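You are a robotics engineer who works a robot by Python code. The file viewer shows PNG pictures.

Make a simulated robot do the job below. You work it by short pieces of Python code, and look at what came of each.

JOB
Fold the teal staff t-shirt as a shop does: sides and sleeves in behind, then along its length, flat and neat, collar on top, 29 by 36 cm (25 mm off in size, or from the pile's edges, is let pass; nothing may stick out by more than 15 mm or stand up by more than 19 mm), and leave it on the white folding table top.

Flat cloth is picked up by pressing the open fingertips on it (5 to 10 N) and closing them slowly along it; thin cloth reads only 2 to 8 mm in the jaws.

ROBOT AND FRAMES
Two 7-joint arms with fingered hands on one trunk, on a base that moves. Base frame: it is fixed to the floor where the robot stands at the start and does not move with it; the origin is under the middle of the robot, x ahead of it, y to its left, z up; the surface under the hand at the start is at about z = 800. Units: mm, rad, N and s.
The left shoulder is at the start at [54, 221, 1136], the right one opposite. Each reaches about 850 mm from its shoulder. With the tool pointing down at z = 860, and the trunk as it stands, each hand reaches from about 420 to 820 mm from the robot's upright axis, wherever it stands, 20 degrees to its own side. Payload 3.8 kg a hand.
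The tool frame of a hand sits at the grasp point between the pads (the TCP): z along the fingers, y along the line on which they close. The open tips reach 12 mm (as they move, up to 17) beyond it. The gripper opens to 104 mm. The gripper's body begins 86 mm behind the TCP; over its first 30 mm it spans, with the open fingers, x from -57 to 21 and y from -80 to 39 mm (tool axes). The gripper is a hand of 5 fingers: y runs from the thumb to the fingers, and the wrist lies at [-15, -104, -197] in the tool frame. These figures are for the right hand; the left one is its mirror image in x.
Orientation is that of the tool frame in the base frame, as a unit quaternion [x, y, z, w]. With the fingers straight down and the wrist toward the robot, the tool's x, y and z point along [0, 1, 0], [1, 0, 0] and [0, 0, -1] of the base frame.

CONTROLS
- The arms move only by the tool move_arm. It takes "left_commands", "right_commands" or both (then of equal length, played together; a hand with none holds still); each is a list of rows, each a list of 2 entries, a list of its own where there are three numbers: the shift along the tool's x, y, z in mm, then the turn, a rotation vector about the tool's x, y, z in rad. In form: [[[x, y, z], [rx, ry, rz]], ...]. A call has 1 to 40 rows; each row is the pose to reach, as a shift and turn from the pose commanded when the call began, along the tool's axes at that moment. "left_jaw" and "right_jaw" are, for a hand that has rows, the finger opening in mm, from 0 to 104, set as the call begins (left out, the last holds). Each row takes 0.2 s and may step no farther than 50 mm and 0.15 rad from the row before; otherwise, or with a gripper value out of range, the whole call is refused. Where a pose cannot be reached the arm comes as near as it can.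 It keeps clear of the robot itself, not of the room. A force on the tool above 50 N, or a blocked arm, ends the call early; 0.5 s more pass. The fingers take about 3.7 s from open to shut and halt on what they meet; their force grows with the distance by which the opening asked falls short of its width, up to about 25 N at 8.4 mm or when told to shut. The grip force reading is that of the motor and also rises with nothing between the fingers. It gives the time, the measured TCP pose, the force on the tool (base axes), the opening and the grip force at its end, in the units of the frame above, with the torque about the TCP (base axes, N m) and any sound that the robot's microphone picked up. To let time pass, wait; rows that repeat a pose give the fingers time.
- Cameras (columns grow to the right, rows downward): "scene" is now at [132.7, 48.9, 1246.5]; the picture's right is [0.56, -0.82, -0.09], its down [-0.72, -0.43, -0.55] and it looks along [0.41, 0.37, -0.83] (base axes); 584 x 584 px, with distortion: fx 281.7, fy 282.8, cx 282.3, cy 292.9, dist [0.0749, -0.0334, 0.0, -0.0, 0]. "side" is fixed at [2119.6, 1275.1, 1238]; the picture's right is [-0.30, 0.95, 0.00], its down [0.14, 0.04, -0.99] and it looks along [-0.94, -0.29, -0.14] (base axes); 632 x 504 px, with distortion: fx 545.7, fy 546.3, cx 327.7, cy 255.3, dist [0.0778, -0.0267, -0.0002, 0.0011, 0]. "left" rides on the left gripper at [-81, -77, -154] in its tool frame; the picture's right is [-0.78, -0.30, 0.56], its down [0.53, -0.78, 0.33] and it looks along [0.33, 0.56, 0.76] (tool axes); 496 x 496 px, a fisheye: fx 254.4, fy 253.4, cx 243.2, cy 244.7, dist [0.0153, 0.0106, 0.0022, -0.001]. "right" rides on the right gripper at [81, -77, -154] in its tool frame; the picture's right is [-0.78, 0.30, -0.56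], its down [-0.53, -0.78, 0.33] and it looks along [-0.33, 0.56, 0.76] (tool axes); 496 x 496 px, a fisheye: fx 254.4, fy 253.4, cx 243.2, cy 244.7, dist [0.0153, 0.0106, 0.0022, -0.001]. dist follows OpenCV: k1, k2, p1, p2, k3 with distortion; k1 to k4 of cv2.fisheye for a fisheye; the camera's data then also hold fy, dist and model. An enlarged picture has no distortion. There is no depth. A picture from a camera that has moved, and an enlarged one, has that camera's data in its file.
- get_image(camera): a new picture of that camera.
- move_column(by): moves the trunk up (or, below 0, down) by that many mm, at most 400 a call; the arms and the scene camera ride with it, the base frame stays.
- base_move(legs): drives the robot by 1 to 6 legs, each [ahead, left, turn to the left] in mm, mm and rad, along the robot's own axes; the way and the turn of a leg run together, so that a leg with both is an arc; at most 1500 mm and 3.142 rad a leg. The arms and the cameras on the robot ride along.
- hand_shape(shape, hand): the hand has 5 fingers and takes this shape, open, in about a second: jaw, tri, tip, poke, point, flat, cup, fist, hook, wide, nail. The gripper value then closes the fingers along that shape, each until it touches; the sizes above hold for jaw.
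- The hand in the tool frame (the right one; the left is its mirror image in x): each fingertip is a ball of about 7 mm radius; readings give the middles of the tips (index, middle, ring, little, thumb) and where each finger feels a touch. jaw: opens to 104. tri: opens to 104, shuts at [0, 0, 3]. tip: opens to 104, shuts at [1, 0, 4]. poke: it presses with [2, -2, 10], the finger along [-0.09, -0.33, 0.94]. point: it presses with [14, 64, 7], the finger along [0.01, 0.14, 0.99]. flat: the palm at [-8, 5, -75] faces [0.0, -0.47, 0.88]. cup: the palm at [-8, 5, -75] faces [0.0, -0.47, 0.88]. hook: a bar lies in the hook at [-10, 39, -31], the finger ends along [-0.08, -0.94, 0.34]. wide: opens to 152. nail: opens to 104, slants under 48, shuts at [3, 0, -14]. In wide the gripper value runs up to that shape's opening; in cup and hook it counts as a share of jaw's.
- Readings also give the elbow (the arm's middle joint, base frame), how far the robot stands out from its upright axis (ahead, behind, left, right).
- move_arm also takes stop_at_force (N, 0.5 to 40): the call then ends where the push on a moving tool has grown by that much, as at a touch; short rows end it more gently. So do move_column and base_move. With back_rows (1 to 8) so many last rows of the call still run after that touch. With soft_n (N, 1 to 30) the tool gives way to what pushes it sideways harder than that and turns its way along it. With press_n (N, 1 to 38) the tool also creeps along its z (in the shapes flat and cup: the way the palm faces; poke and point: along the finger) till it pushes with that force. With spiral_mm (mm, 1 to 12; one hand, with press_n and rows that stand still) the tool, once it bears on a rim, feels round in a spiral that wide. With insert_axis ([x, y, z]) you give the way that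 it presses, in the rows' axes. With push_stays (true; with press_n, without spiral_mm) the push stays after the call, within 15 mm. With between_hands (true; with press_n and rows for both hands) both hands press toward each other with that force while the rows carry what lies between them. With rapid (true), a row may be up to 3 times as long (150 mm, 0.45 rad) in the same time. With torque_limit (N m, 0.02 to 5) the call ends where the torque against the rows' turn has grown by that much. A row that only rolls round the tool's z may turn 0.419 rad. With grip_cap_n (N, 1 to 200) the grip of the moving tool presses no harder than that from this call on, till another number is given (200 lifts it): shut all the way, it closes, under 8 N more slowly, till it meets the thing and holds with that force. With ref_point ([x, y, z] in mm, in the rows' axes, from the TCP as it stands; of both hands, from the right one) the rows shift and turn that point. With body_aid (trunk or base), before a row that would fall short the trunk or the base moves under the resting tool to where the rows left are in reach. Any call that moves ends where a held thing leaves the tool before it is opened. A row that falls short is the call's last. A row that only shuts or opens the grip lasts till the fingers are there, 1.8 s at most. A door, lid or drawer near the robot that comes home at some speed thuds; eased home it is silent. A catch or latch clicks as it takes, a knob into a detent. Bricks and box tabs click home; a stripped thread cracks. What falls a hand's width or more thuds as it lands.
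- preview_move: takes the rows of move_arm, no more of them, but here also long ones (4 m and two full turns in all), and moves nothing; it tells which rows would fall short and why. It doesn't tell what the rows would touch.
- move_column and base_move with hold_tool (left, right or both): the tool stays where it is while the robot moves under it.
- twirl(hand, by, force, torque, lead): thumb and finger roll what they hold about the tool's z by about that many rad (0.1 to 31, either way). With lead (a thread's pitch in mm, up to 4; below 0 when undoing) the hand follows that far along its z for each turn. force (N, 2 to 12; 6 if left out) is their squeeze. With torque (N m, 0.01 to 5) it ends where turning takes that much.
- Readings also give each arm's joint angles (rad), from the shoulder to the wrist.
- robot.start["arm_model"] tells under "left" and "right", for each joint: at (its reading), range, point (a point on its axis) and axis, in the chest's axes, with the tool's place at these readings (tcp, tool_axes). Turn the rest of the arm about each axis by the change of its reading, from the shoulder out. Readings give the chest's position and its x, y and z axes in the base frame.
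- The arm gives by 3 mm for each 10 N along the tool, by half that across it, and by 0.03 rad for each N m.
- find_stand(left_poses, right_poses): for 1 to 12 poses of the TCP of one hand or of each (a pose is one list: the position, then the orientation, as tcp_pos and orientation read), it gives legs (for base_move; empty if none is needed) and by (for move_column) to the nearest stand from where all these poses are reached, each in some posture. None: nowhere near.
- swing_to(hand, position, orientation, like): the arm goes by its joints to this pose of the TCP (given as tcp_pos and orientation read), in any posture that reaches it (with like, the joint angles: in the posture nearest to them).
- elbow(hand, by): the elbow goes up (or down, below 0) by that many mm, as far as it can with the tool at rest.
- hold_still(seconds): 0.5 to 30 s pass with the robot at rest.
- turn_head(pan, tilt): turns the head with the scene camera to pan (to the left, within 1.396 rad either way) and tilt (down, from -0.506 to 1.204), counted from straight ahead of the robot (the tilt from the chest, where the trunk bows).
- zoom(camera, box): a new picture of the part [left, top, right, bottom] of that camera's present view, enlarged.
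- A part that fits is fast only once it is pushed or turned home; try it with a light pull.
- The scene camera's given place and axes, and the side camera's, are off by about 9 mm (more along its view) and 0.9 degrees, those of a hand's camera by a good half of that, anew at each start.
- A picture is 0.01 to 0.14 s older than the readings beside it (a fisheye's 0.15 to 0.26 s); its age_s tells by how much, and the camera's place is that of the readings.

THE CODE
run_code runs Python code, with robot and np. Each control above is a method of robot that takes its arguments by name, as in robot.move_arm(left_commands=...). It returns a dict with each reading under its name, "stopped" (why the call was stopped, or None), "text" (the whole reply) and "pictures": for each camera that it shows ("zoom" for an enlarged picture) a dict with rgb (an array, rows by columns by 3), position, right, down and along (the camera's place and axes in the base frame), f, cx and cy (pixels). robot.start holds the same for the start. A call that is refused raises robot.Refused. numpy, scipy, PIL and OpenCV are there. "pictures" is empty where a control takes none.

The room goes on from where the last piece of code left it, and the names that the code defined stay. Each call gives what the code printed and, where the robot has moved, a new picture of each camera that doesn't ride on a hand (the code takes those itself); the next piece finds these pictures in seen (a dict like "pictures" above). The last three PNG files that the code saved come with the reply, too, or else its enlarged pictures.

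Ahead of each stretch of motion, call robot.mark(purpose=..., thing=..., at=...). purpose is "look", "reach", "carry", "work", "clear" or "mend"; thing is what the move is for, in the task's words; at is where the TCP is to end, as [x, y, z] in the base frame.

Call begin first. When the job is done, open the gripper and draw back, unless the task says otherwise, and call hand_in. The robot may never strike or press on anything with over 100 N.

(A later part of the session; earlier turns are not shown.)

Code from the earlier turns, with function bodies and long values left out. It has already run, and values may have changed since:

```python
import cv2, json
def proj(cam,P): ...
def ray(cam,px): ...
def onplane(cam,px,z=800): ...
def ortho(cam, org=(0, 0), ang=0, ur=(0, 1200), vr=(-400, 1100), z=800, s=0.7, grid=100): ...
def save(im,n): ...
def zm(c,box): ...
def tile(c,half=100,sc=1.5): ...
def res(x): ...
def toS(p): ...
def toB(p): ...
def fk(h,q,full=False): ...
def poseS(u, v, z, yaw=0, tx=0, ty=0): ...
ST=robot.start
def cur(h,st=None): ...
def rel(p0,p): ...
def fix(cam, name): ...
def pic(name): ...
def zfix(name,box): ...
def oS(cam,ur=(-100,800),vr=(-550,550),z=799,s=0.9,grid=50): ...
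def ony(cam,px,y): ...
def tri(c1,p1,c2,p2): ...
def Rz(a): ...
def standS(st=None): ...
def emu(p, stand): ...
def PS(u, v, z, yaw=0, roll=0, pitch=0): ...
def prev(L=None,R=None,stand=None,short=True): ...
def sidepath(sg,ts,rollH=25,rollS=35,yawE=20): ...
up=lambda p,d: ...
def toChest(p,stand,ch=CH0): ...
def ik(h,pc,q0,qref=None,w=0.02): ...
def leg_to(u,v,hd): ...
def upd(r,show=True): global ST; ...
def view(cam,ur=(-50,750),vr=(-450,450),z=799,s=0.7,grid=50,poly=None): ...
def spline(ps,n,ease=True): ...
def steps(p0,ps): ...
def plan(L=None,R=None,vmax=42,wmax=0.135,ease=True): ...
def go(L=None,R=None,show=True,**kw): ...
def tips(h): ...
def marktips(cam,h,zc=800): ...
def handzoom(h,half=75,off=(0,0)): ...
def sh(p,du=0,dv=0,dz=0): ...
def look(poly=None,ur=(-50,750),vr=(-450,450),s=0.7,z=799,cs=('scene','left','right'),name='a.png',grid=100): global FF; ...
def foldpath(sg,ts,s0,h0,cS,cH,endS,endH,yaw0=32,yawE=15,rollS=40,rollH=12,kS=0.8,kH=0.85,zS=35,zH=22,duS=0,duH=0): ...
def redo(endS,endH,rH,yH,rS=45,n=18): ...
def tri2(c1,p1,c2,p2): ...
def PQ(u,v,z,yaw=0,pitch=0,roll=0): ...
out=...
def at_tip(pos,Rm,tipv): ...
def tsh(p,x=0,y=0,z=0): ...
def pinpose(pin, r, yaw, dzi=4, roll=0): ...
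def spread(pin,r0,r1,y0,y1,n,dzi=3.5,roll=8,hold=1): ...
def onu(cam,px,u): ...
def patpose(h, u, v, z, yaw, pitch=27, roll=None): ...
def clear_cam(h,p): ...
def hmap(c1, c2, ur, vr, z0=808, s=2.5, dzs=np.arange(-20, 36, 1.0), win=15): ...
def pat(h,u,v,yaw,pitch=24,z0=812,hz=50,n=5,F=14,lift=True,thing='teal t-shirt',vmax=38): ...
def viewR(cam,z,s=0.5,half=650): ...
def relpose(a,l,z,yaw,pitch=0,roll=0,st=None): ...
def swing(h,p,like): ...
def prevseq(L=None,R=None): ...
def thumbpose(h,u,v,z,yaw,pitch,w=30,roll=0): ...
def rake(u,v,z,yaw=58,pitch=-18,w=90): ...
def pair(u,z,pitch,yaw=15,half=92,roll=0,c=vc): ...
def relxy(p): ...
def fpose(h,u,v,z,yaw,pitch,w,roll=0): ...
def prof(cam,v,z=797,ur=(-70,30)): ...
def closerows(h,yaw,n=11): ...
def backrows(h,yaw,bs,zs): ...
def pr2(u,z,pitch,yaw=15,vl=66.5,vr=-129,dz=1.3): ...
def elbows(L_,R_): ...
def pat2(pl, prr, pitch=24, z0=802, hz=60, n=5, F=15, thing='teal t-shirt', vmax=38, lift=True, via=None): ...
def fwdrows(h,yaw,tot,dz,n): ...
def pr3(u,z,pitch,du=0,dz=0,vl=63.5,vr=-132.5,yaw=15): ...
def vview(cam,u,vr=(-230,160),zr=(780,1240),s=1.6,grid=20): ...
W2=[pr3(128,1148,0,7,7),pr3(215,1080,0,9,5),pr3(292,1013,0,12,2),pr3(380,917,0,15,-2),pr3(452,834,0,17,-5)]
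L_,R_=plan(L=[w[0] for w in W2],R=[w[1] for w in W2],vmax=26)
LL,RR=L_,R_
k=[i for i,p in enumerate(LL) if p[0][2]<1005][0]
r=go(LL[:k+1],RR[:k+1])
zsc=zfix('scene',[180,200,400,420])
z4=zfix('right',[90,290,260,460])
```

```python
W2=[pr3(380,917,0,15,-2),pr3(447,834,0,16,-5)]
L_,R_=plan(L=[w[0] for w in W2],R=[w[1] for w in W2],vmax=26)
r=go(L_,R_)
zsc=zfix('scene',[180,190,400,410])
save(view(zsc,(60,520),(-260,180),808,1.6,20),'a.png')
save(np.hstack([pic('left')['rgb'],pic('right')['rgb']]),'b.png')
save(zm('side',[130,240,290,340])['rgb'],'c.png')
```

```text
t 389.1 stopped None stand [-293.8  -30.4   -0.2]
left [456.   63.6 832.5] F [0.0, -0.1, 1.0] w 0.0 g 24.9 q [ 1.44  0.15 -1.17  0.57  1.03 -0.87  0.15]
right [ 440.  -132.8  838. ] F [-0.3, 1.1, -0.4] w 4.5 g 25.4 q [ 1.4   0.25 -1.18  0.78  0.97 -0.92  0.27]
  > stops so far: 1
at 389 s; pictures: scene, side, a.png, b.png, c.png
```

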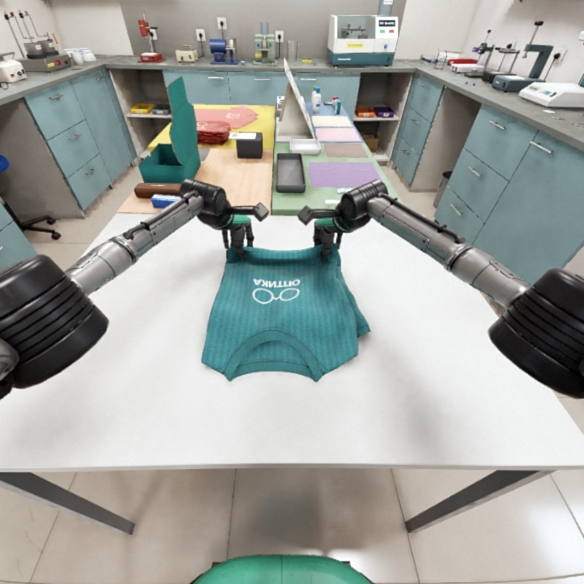

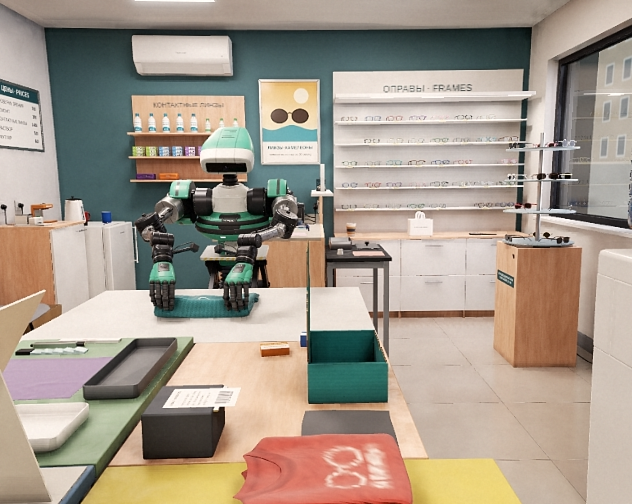

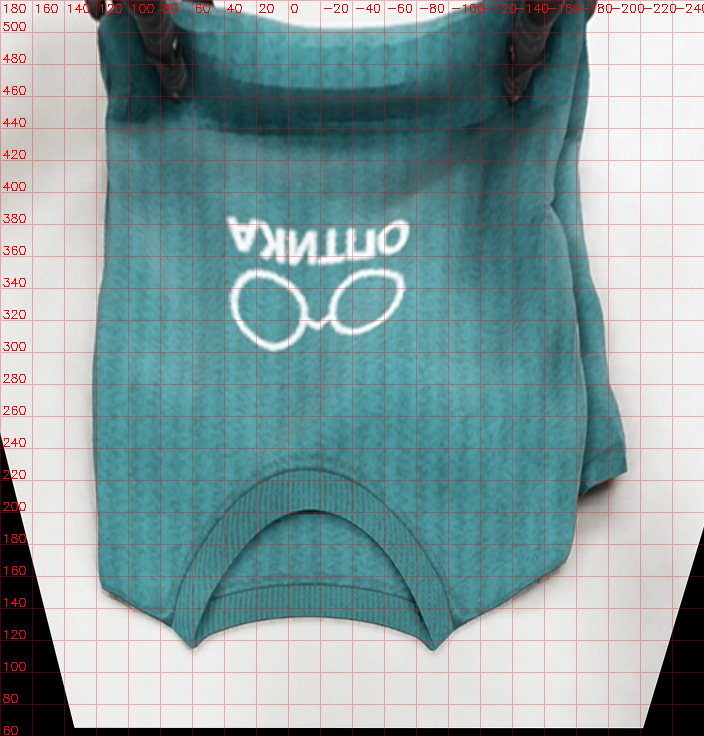

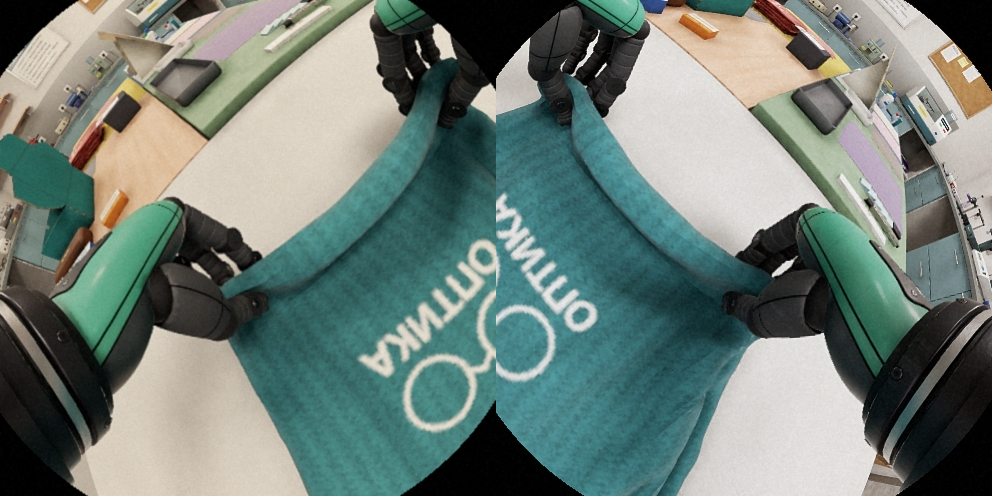

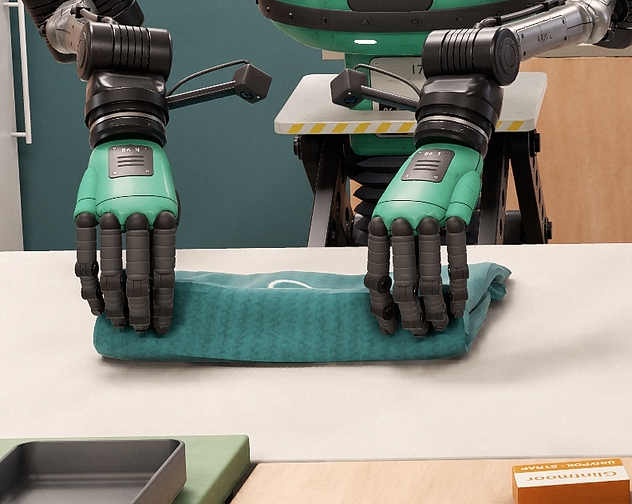

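```python
tl,tr=tips('left')[4],tips('right')[4]; print(tl,tr)
def relrows(h,t0,yaw,zend):
    o=[]; n=15; w0=5 if h=='left' else -9
    for i in range(1,n+1):
        w=min(50,5.6*i); we=w+ (w0*(1-min(1,i/4)))
        f=np.interp(i,[0,3,9,15],[0,2,24,56]); z=np.interp(i,[0,3,10,15],[t0[2],t0[2],zend+1,zend]); pt=np.interp(i,[0,2,15],[0,1,22])
        o.append(thumbpose(h,t0[0]+f,(tl[1]+6 if h=='left' else tr[1])+0*f,z,yaw,pt,w=we) if False else None)
        p=thumbpose(h,t0[0]+f,0,z,yaw,pt,w=we)
        v0=toS(cur(h)[0])[1]; o[-1]=sh(p,0,v0-np.sign(-yaw)*0.27*(w/2)-toS(p[0])[1],0)
    return o
L_=relrows('left',tl,-15,821); R_=relrows('right',tr,15,826)
for i in (0,1,2,5,8,11,14): print(toS(L_[i][0]).round(),toS(R_[i][0]).round())
eL=[sh(L_[-1],3,0,14),sh(L_[-1],0,3,42),sh(L_[-1],-14,8,72),sh(L_[-1],-36,14,92)]; eR=[sh(R_[-1],3,0,14),sh(R_[-1],0,-3,42),sh(R_[-1],-14,-8,72),sh(R_[-1],-36,-14,92)]
print(prev(L_+eL,R_+eR)); elbows(L_[::4],R_[::4])
```

```text
[444.69  60.53 830.06] [ 437.49 -134.15  834.88]
[457.  63. 833.] [ 445. -132.  838.]
[460.  62. 833.] [ 450. -131.  838.]
[463.  61. 834.] [ 454. -130.  838.]
[481.  59. 832.] [ 474. -128.  837.]
[499.  57. 833.] [ 492. -126.  838.]
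[514.  57. 834.] [ 507. -126.  839.]
[529.  57. 836.] [ 522. -126.  841.]
left hand would fall short: row 12, 13, 14, 15, 16 (row 12: the arm is stretched; short by 6.0 mm and 0.017 rad; another posture of the arm reaches the last pose; with body_aid the robot looks for a place from which the rows are in reach)
left elbow z [1062. 1059. 1063. 1063.]
right elbow z [1055. 1054. 1053. 1052.]
at 389 s; pictures: scene, side
```

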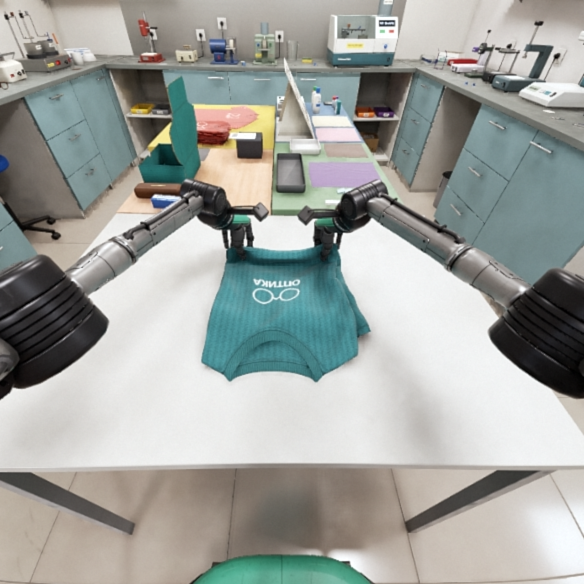

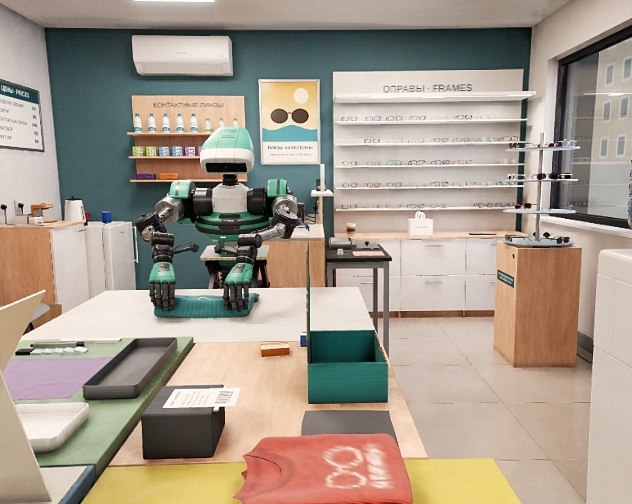

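```python
def relrows(h,t0,yaw,zend,F=50):
    o=[]; n=14; w0=5 if h=='left' else -9
    for i in range(1,n+1):
        w=min(48,5.6*i); we=w+ (w0*(1-min(1,i/4)))
        f=np.interp(i,[0,3,9,14],[0,2,24,F]); z=np.interp(i,[0,3,10,14],[t0[2],t0[2],zend+1,zend]); pt=np.interp(i,[0,2,14],[0,1,31])
        p=thumbpose(h,t0[0]+f,0,z,yaw,pt,w=we)
        v0=toS(cur(h)[0])[1]; o.append(sh(p,0,v0-np.sign(-yaw)*0.27*(w/2)-toS(p[0])[1],0))
    return o
L_=relrows('left',tl,-15,821,48); R_=relrows('right',tr,15,826,52)
eL=[sh(L_[-1],1,0,14),sh(L_[-1],-2,3,42),sh(L_[-1],-14,8,72),sh(L_[-1],-30,14,92)]; eR=[sh(R_[-1],1,0,14),sh(R_[-1],-2,-3,42),sh(R_[-1],-14,-8,72),sh(R_[-1],-30,-14,92)]
pv=prev(L_+eL,R_+eR); print(pv)
if 'every row' in pv:
    robot.mark(purpose='clear',thing='teal t-shirt',at=[float(x) for x in eL[-1][0]])
    r=go(L_+eL,R_+eR,left_jaw=48,right_jaw=48)
    zsc=zfix('scene',[180,190,400,410])
    save(np.hstack([view(c,(60,540),(-260,180),808,1.3,20) for c in (zsc,pic('left'),pic('right'))]),'a.png')
    save(np.hstack([pic('left')['rgb'],pic('right')['rgb']]),'b.png')
    save(zm('side',[130,260,290,340])['rgb'],'c.png')
```

```text
every row is in reach
t 393.9 stopped None stand [-293.8  -30.4   -0.2]
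left [487.   71.  932.6] F [0.0, -0.3, 0.3] w 46.5 g 0.0 q [ 1.32  0.46 -1.13  1.14  0.54 -0.56  0.65]
right [ 484.  -139.5  936.6] F [-0.3, 0.6, -0.6] w 47.6 g 0.1 q [ 1.32  0.47 -1.12  1.16  0.54 -0.57  0.64]
  > stops so far: 1
at 394 s; pictures: scene, side, a.png, b.png, c.png
```

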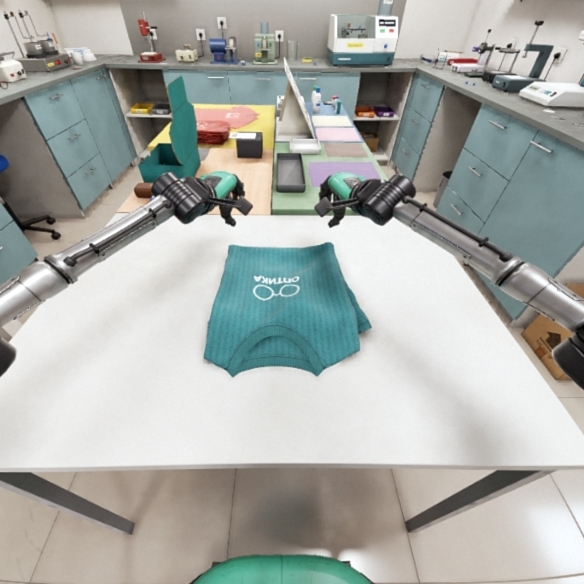

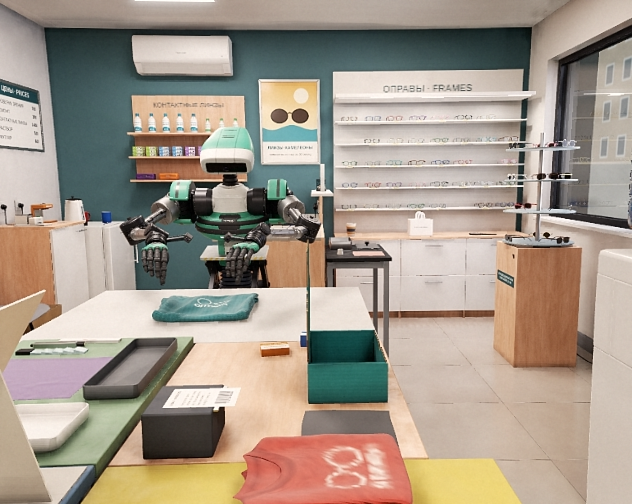

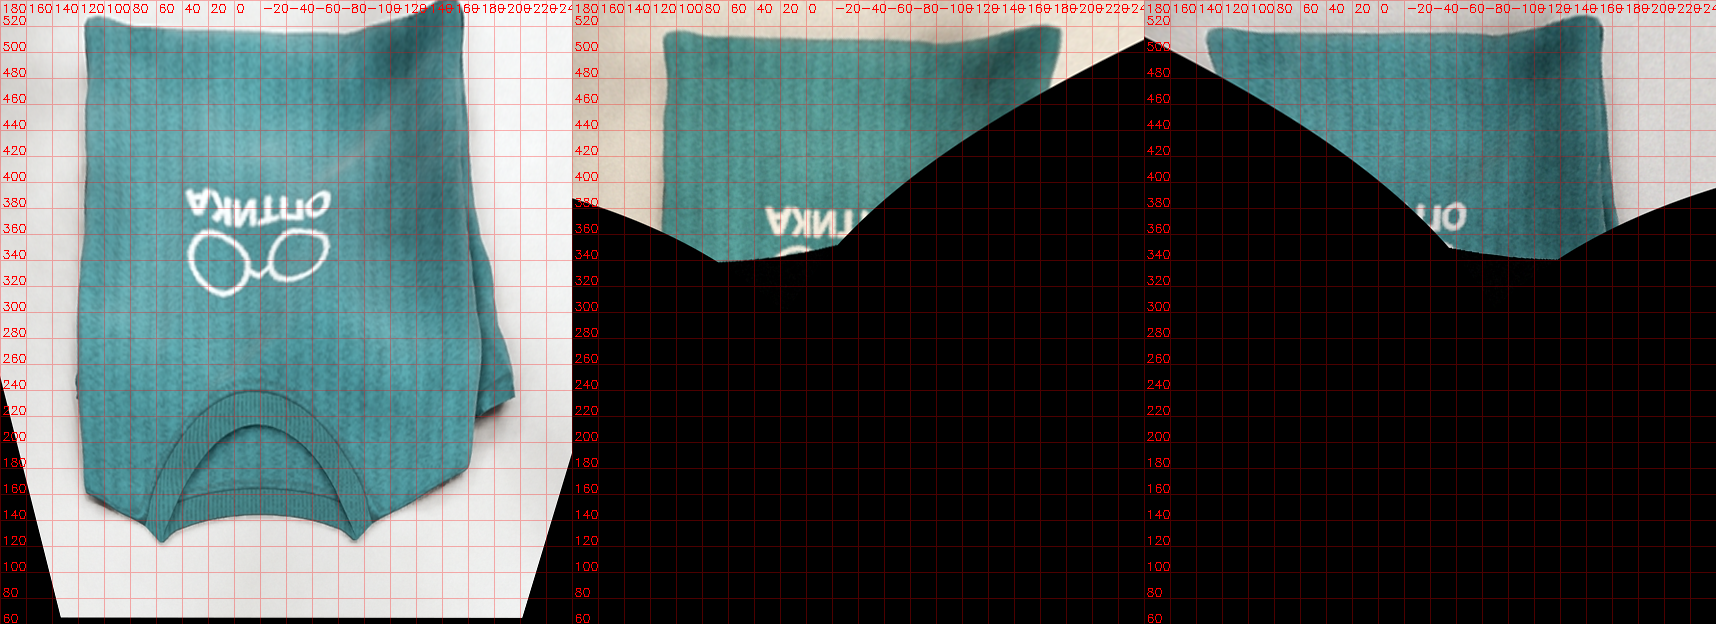

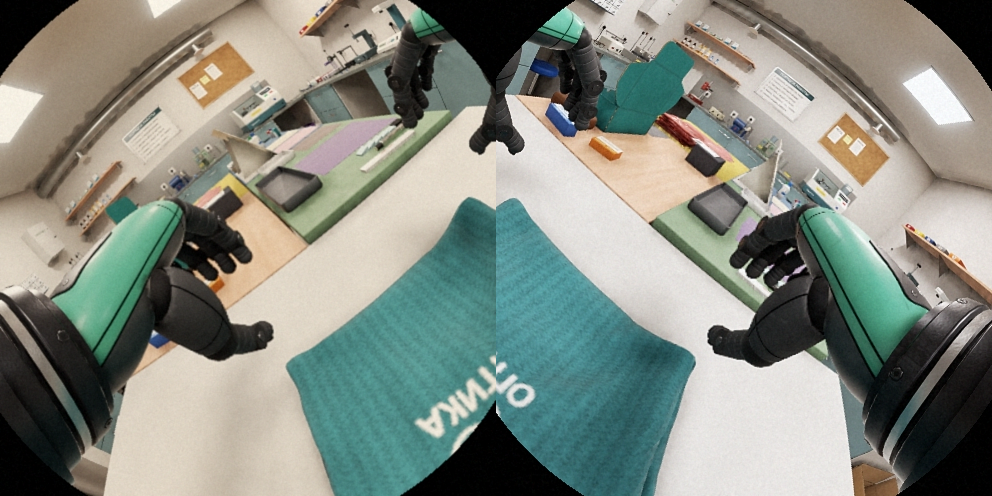

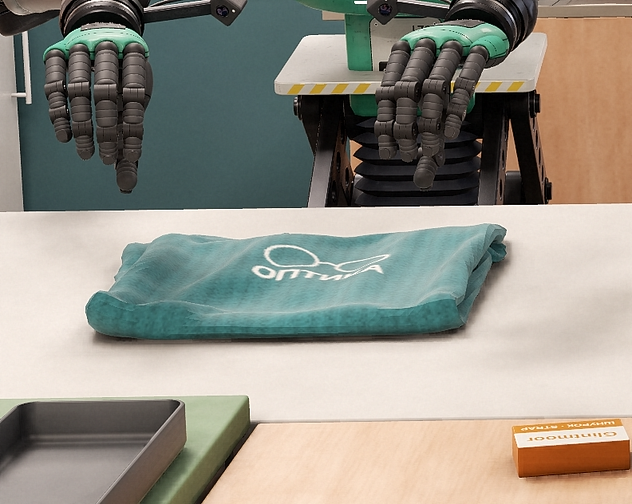

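```python
zsc=zfix('scene',[190,215,385,410]); zsd=zfix('side',[143,270,268,345])
save(cv2.resize(zsc['rgb'],None,fx=2,fy=2,interpolation=cv2.INTER_CUBIC),'a.png')
save(cv2.resize(zsd['rgb'],None,fx=2,fy=2,interpolation=cv2.INTER_CUBIC),'b.png')
zc=zfix('scene',[325,285,390,365])
save(zc['rgb'],'c.png')
print(zsc['rgb'].shape,zsd['rgb'].shape,zc['rgb'].shape,toS(zsc['position']),toS(zsd['position']))
```

```text
(584, 584, 3) (504, 632, 3) (584, 584, 3) [-132.03  -25.38 1263.3 ] [2138.47  323.9  1236.81]
at 394 s; pictures: a.png, b.png, c.png
```

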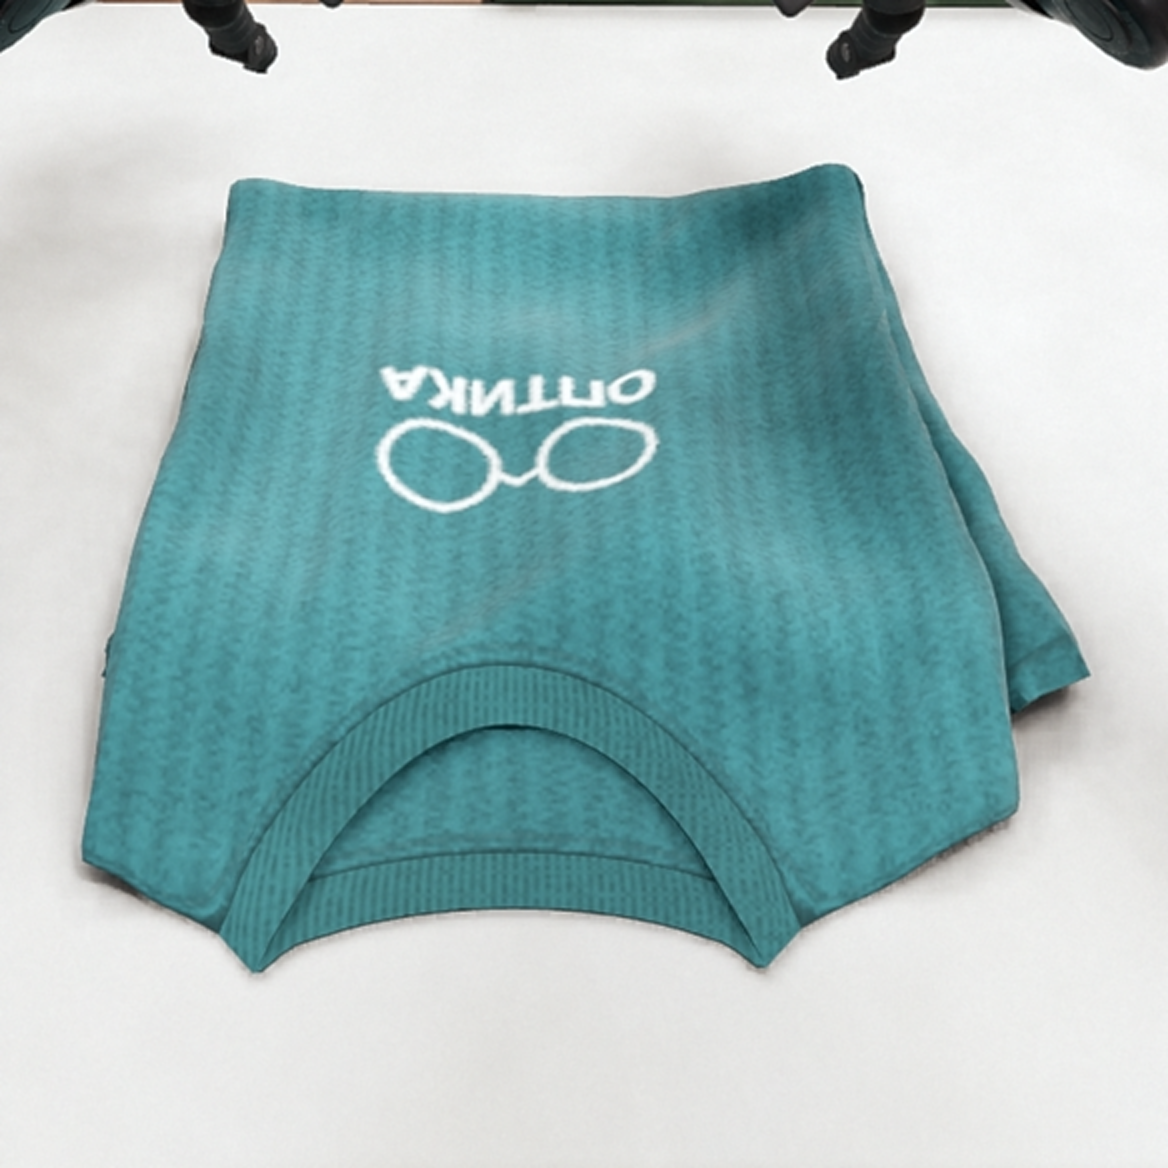

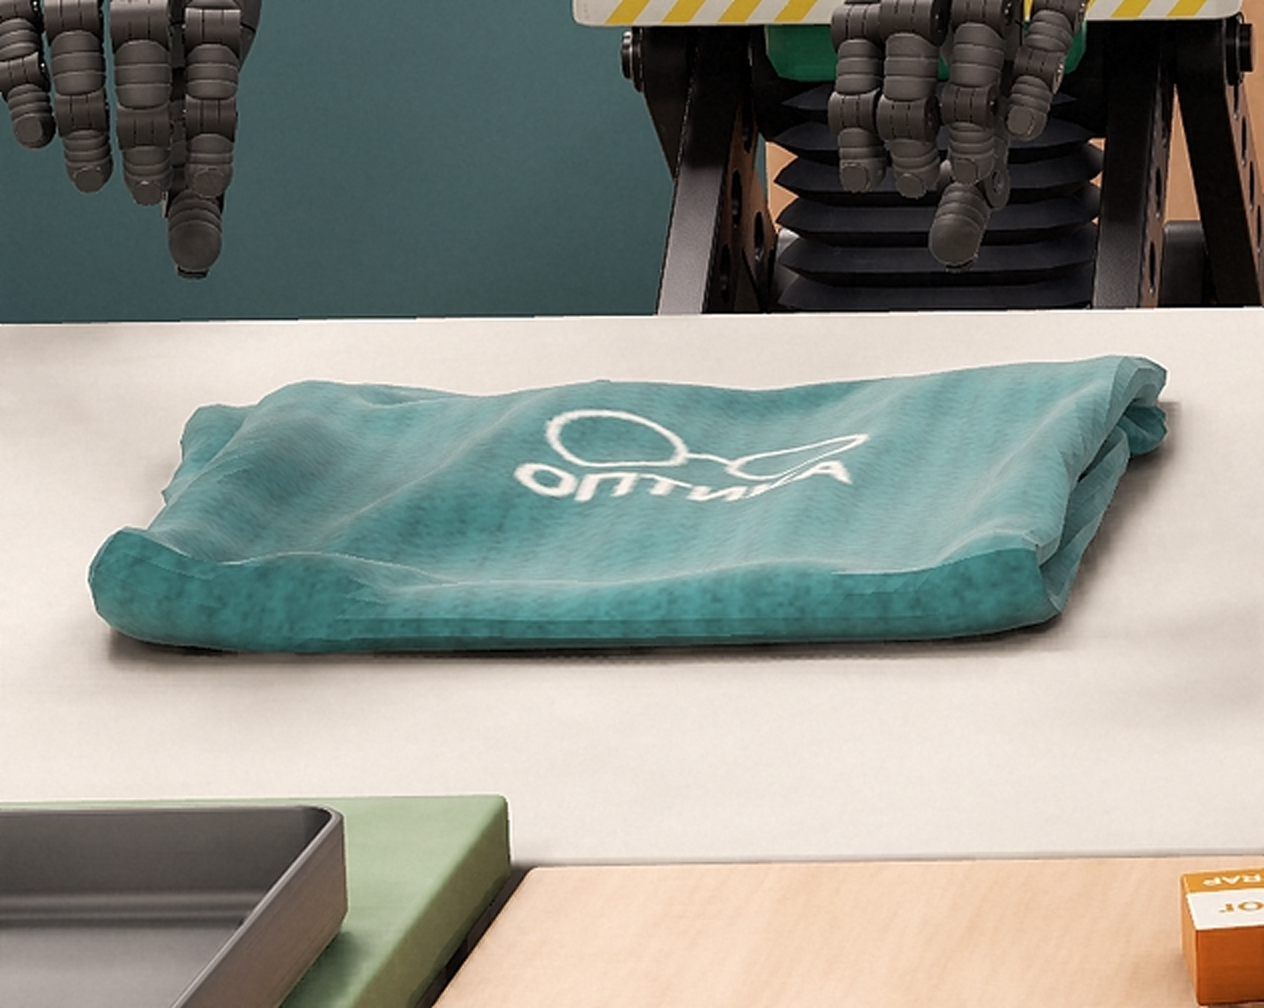

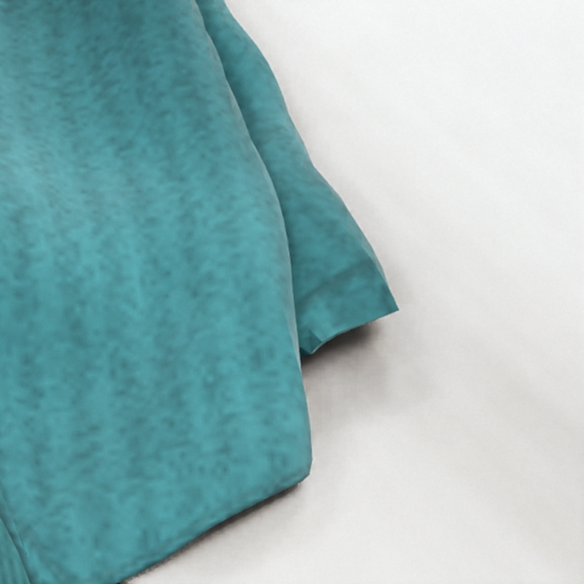

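```python
h2=lambda p:(p[0]/2,p[1]/2)
for n_,p1,p2 in (('hemR',(1088,676),(196,408)),('shL',(84,860),(1165,370)),('foldL',(240,181),(1030,548)),('foldR',(840,165),(120,530)),('bridge',(518,480),(705,457)),('O',(632,386),(545,480)),('A',(400,380),(828,472)),('lensR out',(657,440),(548,428)),('lensR near',(590,490),(585,411)),('lensL near',(445,510),(790,452)),('lensL out',(380,460),(865,437)),('humpR',(985,560),(300,383))):
    print(n_,tri2(zsc,h2(p1),zsd,h2(p2)))
for n_,p,z in (('tipL',(257,972),799),('tipR',(764,968),799),('shR',(1016,812),806),('hemR in',(1012,712),812),('hemL',(103,675),810)):
    print(n_,toS(onplane(zsc,h2(p),z)).round(1))
for n_,p in (('foldbottom mid',(600,652)),('fb L',(950,640)),('fb R',(250,652))):
    print(n_,toS(onplane(zsd,h2(p),797)).round(1))
cl=pic('left'); cr=pic('right')
for z in (812,818,824):
    im=np.hstack([view(c,(460,540),(-200,140),z,2.5,10) for c in (cl,cr)])
    out=im if z==812 else np.vstack([out,im])
save(out,'a.png'); print(toS(cl['position']),toS(cr['position']))
```

```text
hemR (array([ 230. , -213.2,  813.9]), np.float64(1.0))
shL (array([161.1, 114.2, 807.8]), np.float64(1.6))
foldL (array([497.7, 107. , 826.7]), np.float64(3.1))
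foldR (array([ 499.7, -161.1,  836.3]), np.float64(2.5))
bridge (array([321.6, -20.2, 815.3]), np.float64(1.7))
O (array([369.7, -63.7, 819.7]), np.float64(0.1))
A (array([370.8,  27.5, 821.3]), np.float64(0.2))
lensR out (array([330. , -70.9, 828. ]), np.float64(0.6))
lensR near (array([307.7, -54.2, 827. ]), np.float64(17.5))
lensL near (array([307.7,   6.1, 813.4]), np.float64(2.9))
lensL out (array([324.7,  32.3, 822.2]), np.float64(0.4))
humpR (array([ 262.5, -174.6,  832.1]), np.float64(12.5))
tipL [128.  57. 799.]
tipR [129.4 -95.1 799. ]
shR [ 180.5 -180.   806. ]
hemR in [ 215.9 -184.5  812. ]
hemL [232.2 120.2 810. ]
foldbottom mid [499.  -21.1 797. ]
fb L [491.   82.7 797. ]
fb R [ 493.  -127.3  797. ]
[ 323.84   29.22 1025.39] [ 325.68  -97.72 1029.5 ]
at 394 s; pictures: a.png
```

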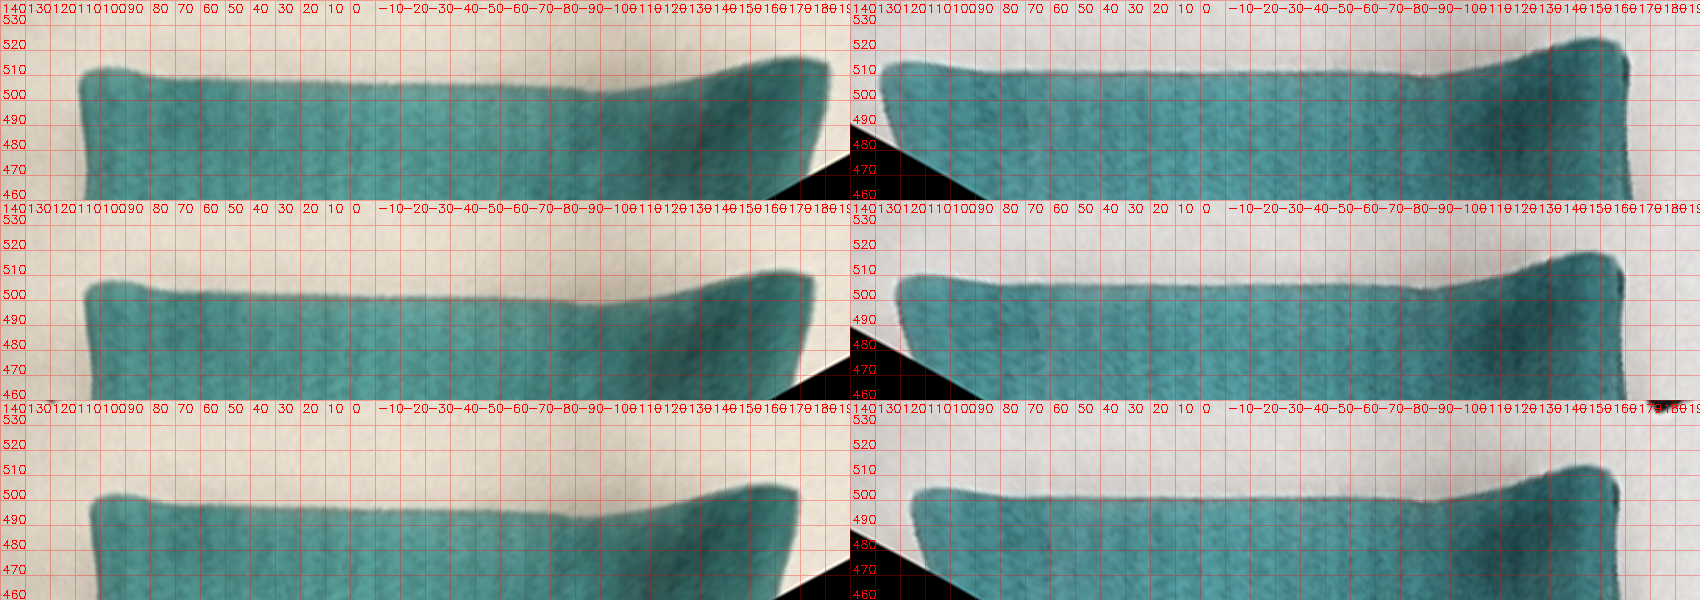

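```python
robot.mark(purpose='mend',thing='shoulders of the teal t-shirt',at=[float(x) for x in toB([190,90,810])])
r=upd(robot.base_move(legs=[leg_to(-470,-34,0)]))
zsc=zfix('scene',[205,200,365,360])
save(view(zsc,(80,300),(-240,160),804,3,10),'a.png')
PL=fpose('left',189,89,812,-15,-5,58); PR=fpose('right',194,-159,816,17,-5,58)
L_,R_=plan(L=[sh(PL,8,0,50),up(PL,12)],R=[sh(PR,8,0,50),up(PR,12)],vmax=36)
print(len(L_),prev(L_,R_)); elbows(L_[::3],R_[::3])
print(clear_cam('left',PL),clear_cam('right',PR))
```

```text
t 396.0 stopped None stand [-470.1  -40.     0.3]
left [311.2  69.1 931.9] F [-0.2, -0.4, 0.0] w 46.5 g 0.0 q [ 1.32  0.46 -1.13  1.14  0.53 -0.56  0.65]
right [ 309.  -141.2  935.5] F [-0.4, 0.4, -0.5] w 47.6 g 0.0 q [ 1.32  0.47 -1.12  1.16  0.54 -0.57  0.64]
8 every row is in reach
left elbow z [1042. 1052. 1045.]
right elbow z [1041. 1052. 1045.]
(array([ 72.,  34., 979.]), array([  74.,  133., 1024.])) (array([  75., -108.,  983.]), array([  81., -207., 1028.]))
at 396 s; pictures: scene, side, a.png
```

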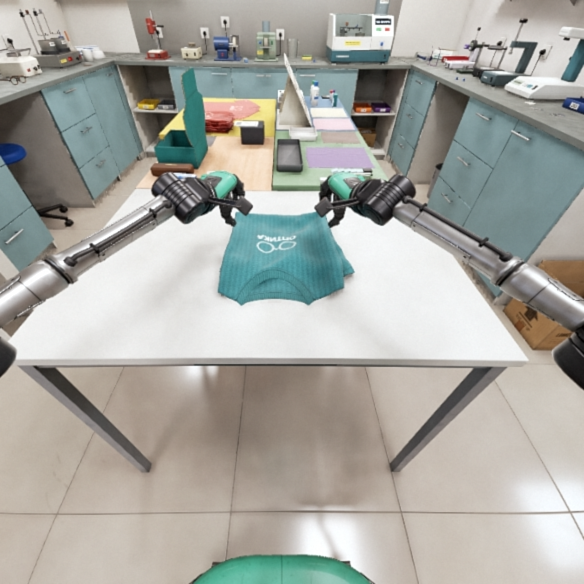

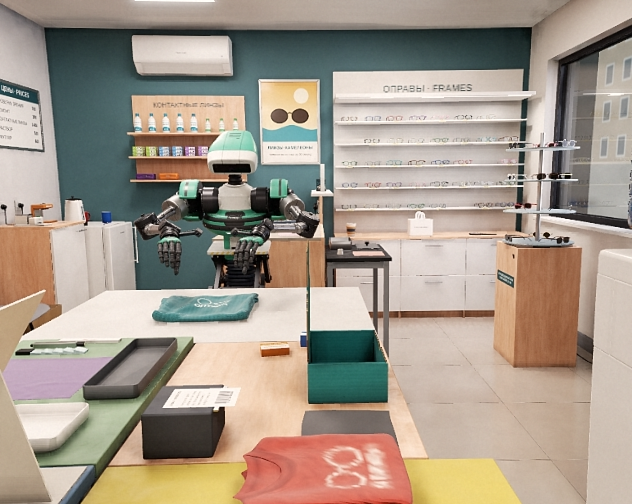

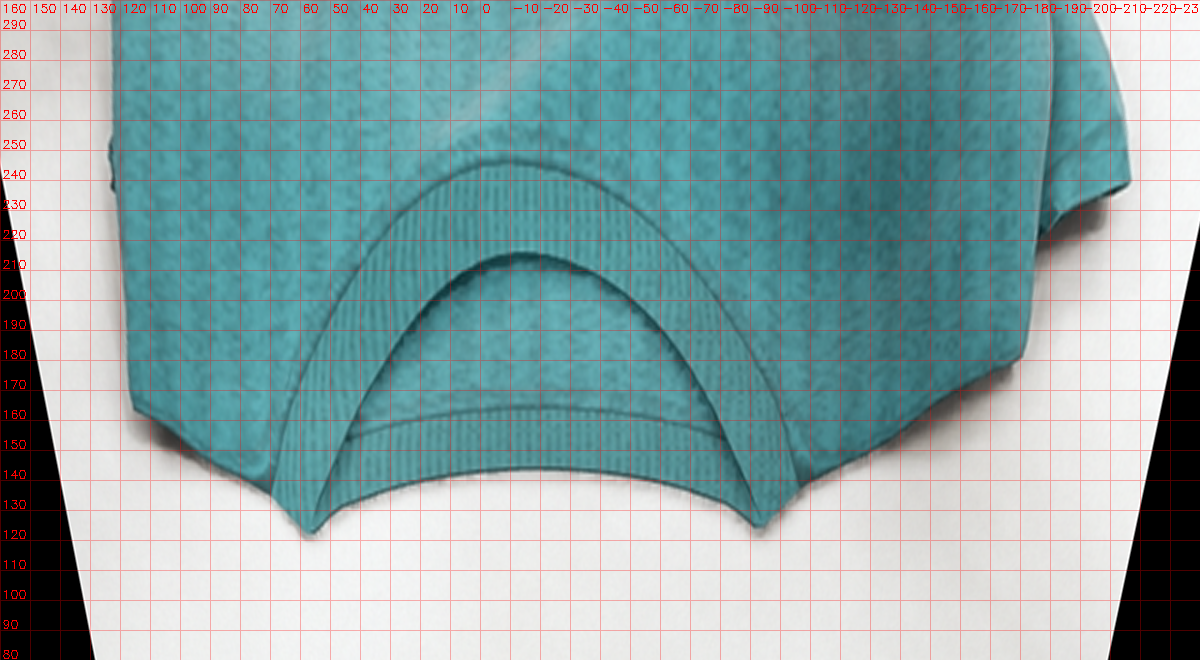

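```python
PL=fpose('left',189,89,809,-15,-5,58); PR=fpose('right',193,-158,813,17,-5,58)
L_,R_=plan(L=[sh(PL,6,0,55),up(PL,2)],R=[sh(PR,6,0,55),up(PR,2)],vmax=34)
robot.mark(purpose='mend',thing='shoulders of the teal t-shirt',at=[float(x) for x in PL[0]])
r=go(L_,R_,left_jaw=58,right_jaw=58)
print(tips('left').round(1)[[0,1,2,4]]); print(tips('right').round(1)[[0,1,2,4]])
if not r['stopped'] and max(np.linalg.norm(r['left_force']),np.linalg.norm(r['right_force']))<10:
    r=go([cur('left')]*3,[cur('right')]*3,press_n=4)
    print(tips('left').round(1)[[0,1,2,4]]); print(tips('right').round(1)[[0,1,2,4]])
zl=handzoom('left',110); zr=handzoom('right',110)
save(np.hstack([marktips(zl,'left'),marktips(zr,'right')]),'b.png')
```

```text
t 398.3 stopped None stand [-469.9  -40.     0.3]
left [153.5  95.7 818.5] F [-0.1, 0.4, 0.8] w 57.7 g 0.0 q [ 1.25  0.63 -1.2   1.45  0.91 -1.1   0.55]
right [ 157.8 -165.6  822.5] F [0.6, 0.9, -0.7] w 56.3 g 0.0 q [ 1.26  0.62 -1.2   1.43  0.93 -1.1   0.5 ]
  > stops so far: 1
[[186.7  81.  810.8]
 [191.1  96.7 811.4]
 [196.4 113.2 815.3]
 [117.9 105.2 818.8]]
[[ 190.4 -149.8  815.2]
 [ 195.2 -166.   814.9]
 [ 201.7 -181.6  818.6]
 [ 122.  -176.5  822.2]]
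t 399.3 stopped None stand [-470.   -39.9    0.3]
left [152.5  95.5 815.7] F [0.3, 0.5, 1.7] w 58.1 g 0.1 q [ 1.25  0.63 -1.2   1.45  0.9  -1.1   0.55]
right [ 157.5 -165.7  817.6] F [-0.1, 0.2, 0.8] w 56.3 g 0.1 q [ 1.26  0.62 -1.2   1.42  0.92 -1.09  0.5 ]
  > left_mean force: [0.05, 0.31, 1.22]
  > right_mean force: [-0.02, 0.6, -0.09]
  > stops so far: 1
[[185.6  80.8 808.1]
 [190.1  96.4 808.7]
 [195.4 112.9 812.5]
 [116.9 105.1 816. ]]
[[ 190.2 -149.9  810.4]
 [ 194.9 -166.1  810.2]
 [ 201.5 -181.8  813.8]
 [ 121.8 -176.6  817.2]]
at 399 s; pictures: scene, side, b.png
```

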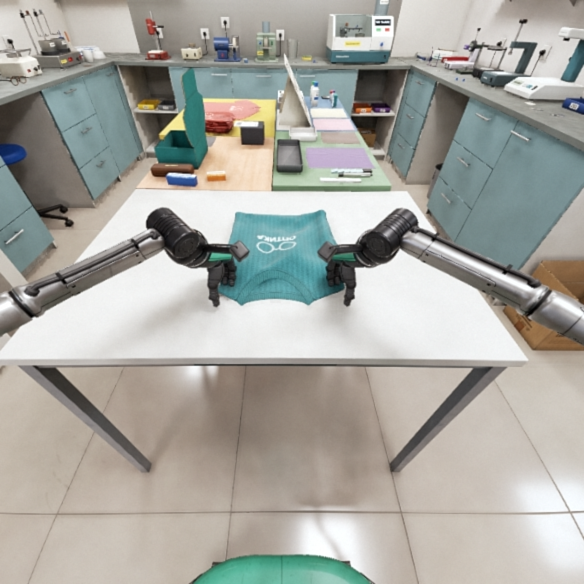

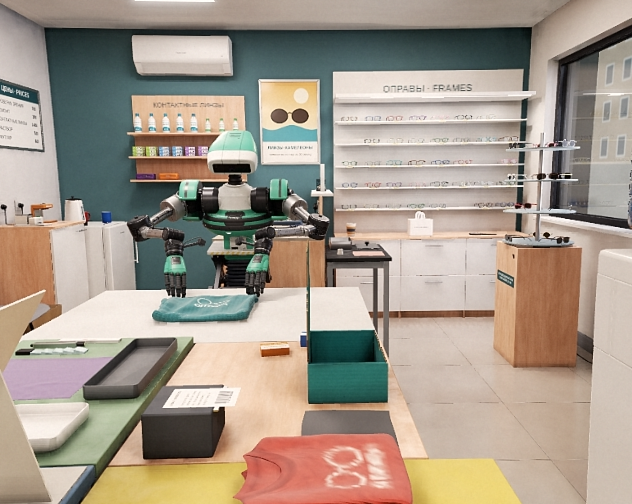

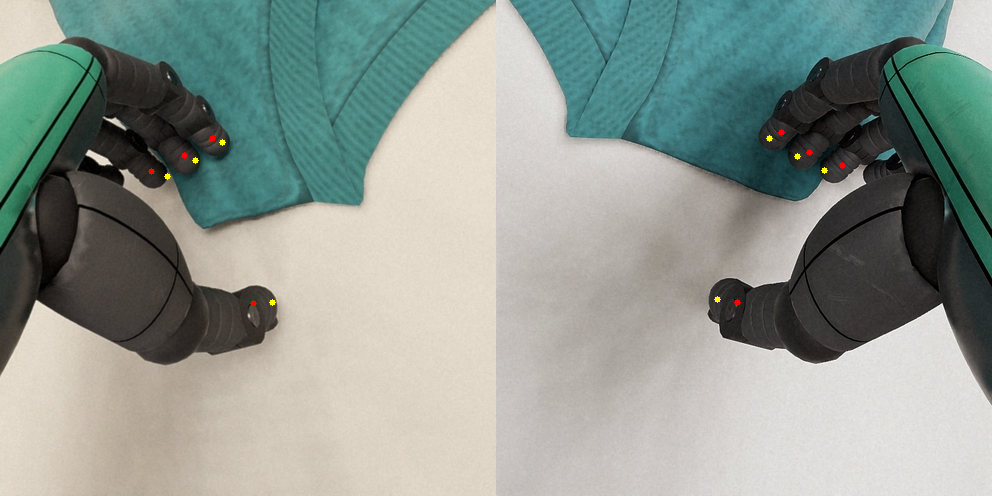

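```python
fl=tips('left')[:2].mean(0); fr=tips('right')[:2].mean(0); print(fl,fr)
seq=[(0,-5),(0,-5),(4,-5),(14,-5),(30,-5),(50,-5),(72,-5),(94,-5),(113,-5),(128,-5),(137,-1),(143,5),(146,12),(148,20),(149,27.5),(149.5,35)]
L_=[fpose('left',fl[0]-s_,fl[1],fl[2]-0.3,-15,p_,58) for s_,p_ in seq]
R_=[fpose('right',fr[0]-s_*153.5/149.5,fr[1],fr[2]-0.8,17,p_,56.3) for s_,p_ in seq]
print(prev(L_,R_)); elbows(L_[::3],R_[::3]); print(steps(cur('left'),L_),steps(cur('right'),R_))
robot.mark(purpose='mend',thing='teal t-shirt (slide the shoulders to the table edge)',at=[float(x) for x in L_[-1][0]])
r=go(L_,R_,press_n=4)
print(tips('left').round(1)[[0,1,2,4]]); print(tips('right').round(1)[[0,1,2,4]])
zl=handzoom('left',110); zr=handzoom('right',110)
save(np.hstack([marktips(zl,'left'),marktips(zr,'right')]),'b.png')
zsc=zfix('scene',[190,220,380,410])
save(view(zsc,(-80,400),(-260,180),808,1.6,20),'a.png')
```

```text
[187.84  88.6  808.37] [ 192.55 -157.98  810.29]
every row is in reach
left elbow z [1028. 1027. 1027. 1029. 1022.  999.]
right elbow z [1029. 1028. 1026. 1029. 1021.  997.]
(np.float64(22.00000000000002), 0.1396263401595463) (np.float64(22.588628762541816), 0.13962634015954628)
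t 403.1 stopped None stand [-470.   -39.9    0.3]
left [  8.6  94.  790. ] F [-0.7, -0.3, 1.5] w 59.5 g 0.1 q [ 0.55  1.08 -1.16  2.18 -0.59 -0.8   1.59]
right [   8.9 -164.7  791.7] F [-0.2, -0.1, 2.2] w 59.1 g 0.1 q [ 0.52  1.08 -1.12  2.18 -0.58 -0.75  1.57]
  > stops so far: 1
[[ 38.3  80.  807.1]
 [ 42.4  95.8 807.8]
 [ 45.2 113.  811.4]
 [-18.8 101.6 766.5]]
[[  37.9 -149.9  809.2]
 [  42.5 -166.2  810.9]
 [  46.9 -182.5  812.7]
 [ -18.2 -173.   767.4]]
at 403 s; pictures: scene, side, b.png, a.png
```

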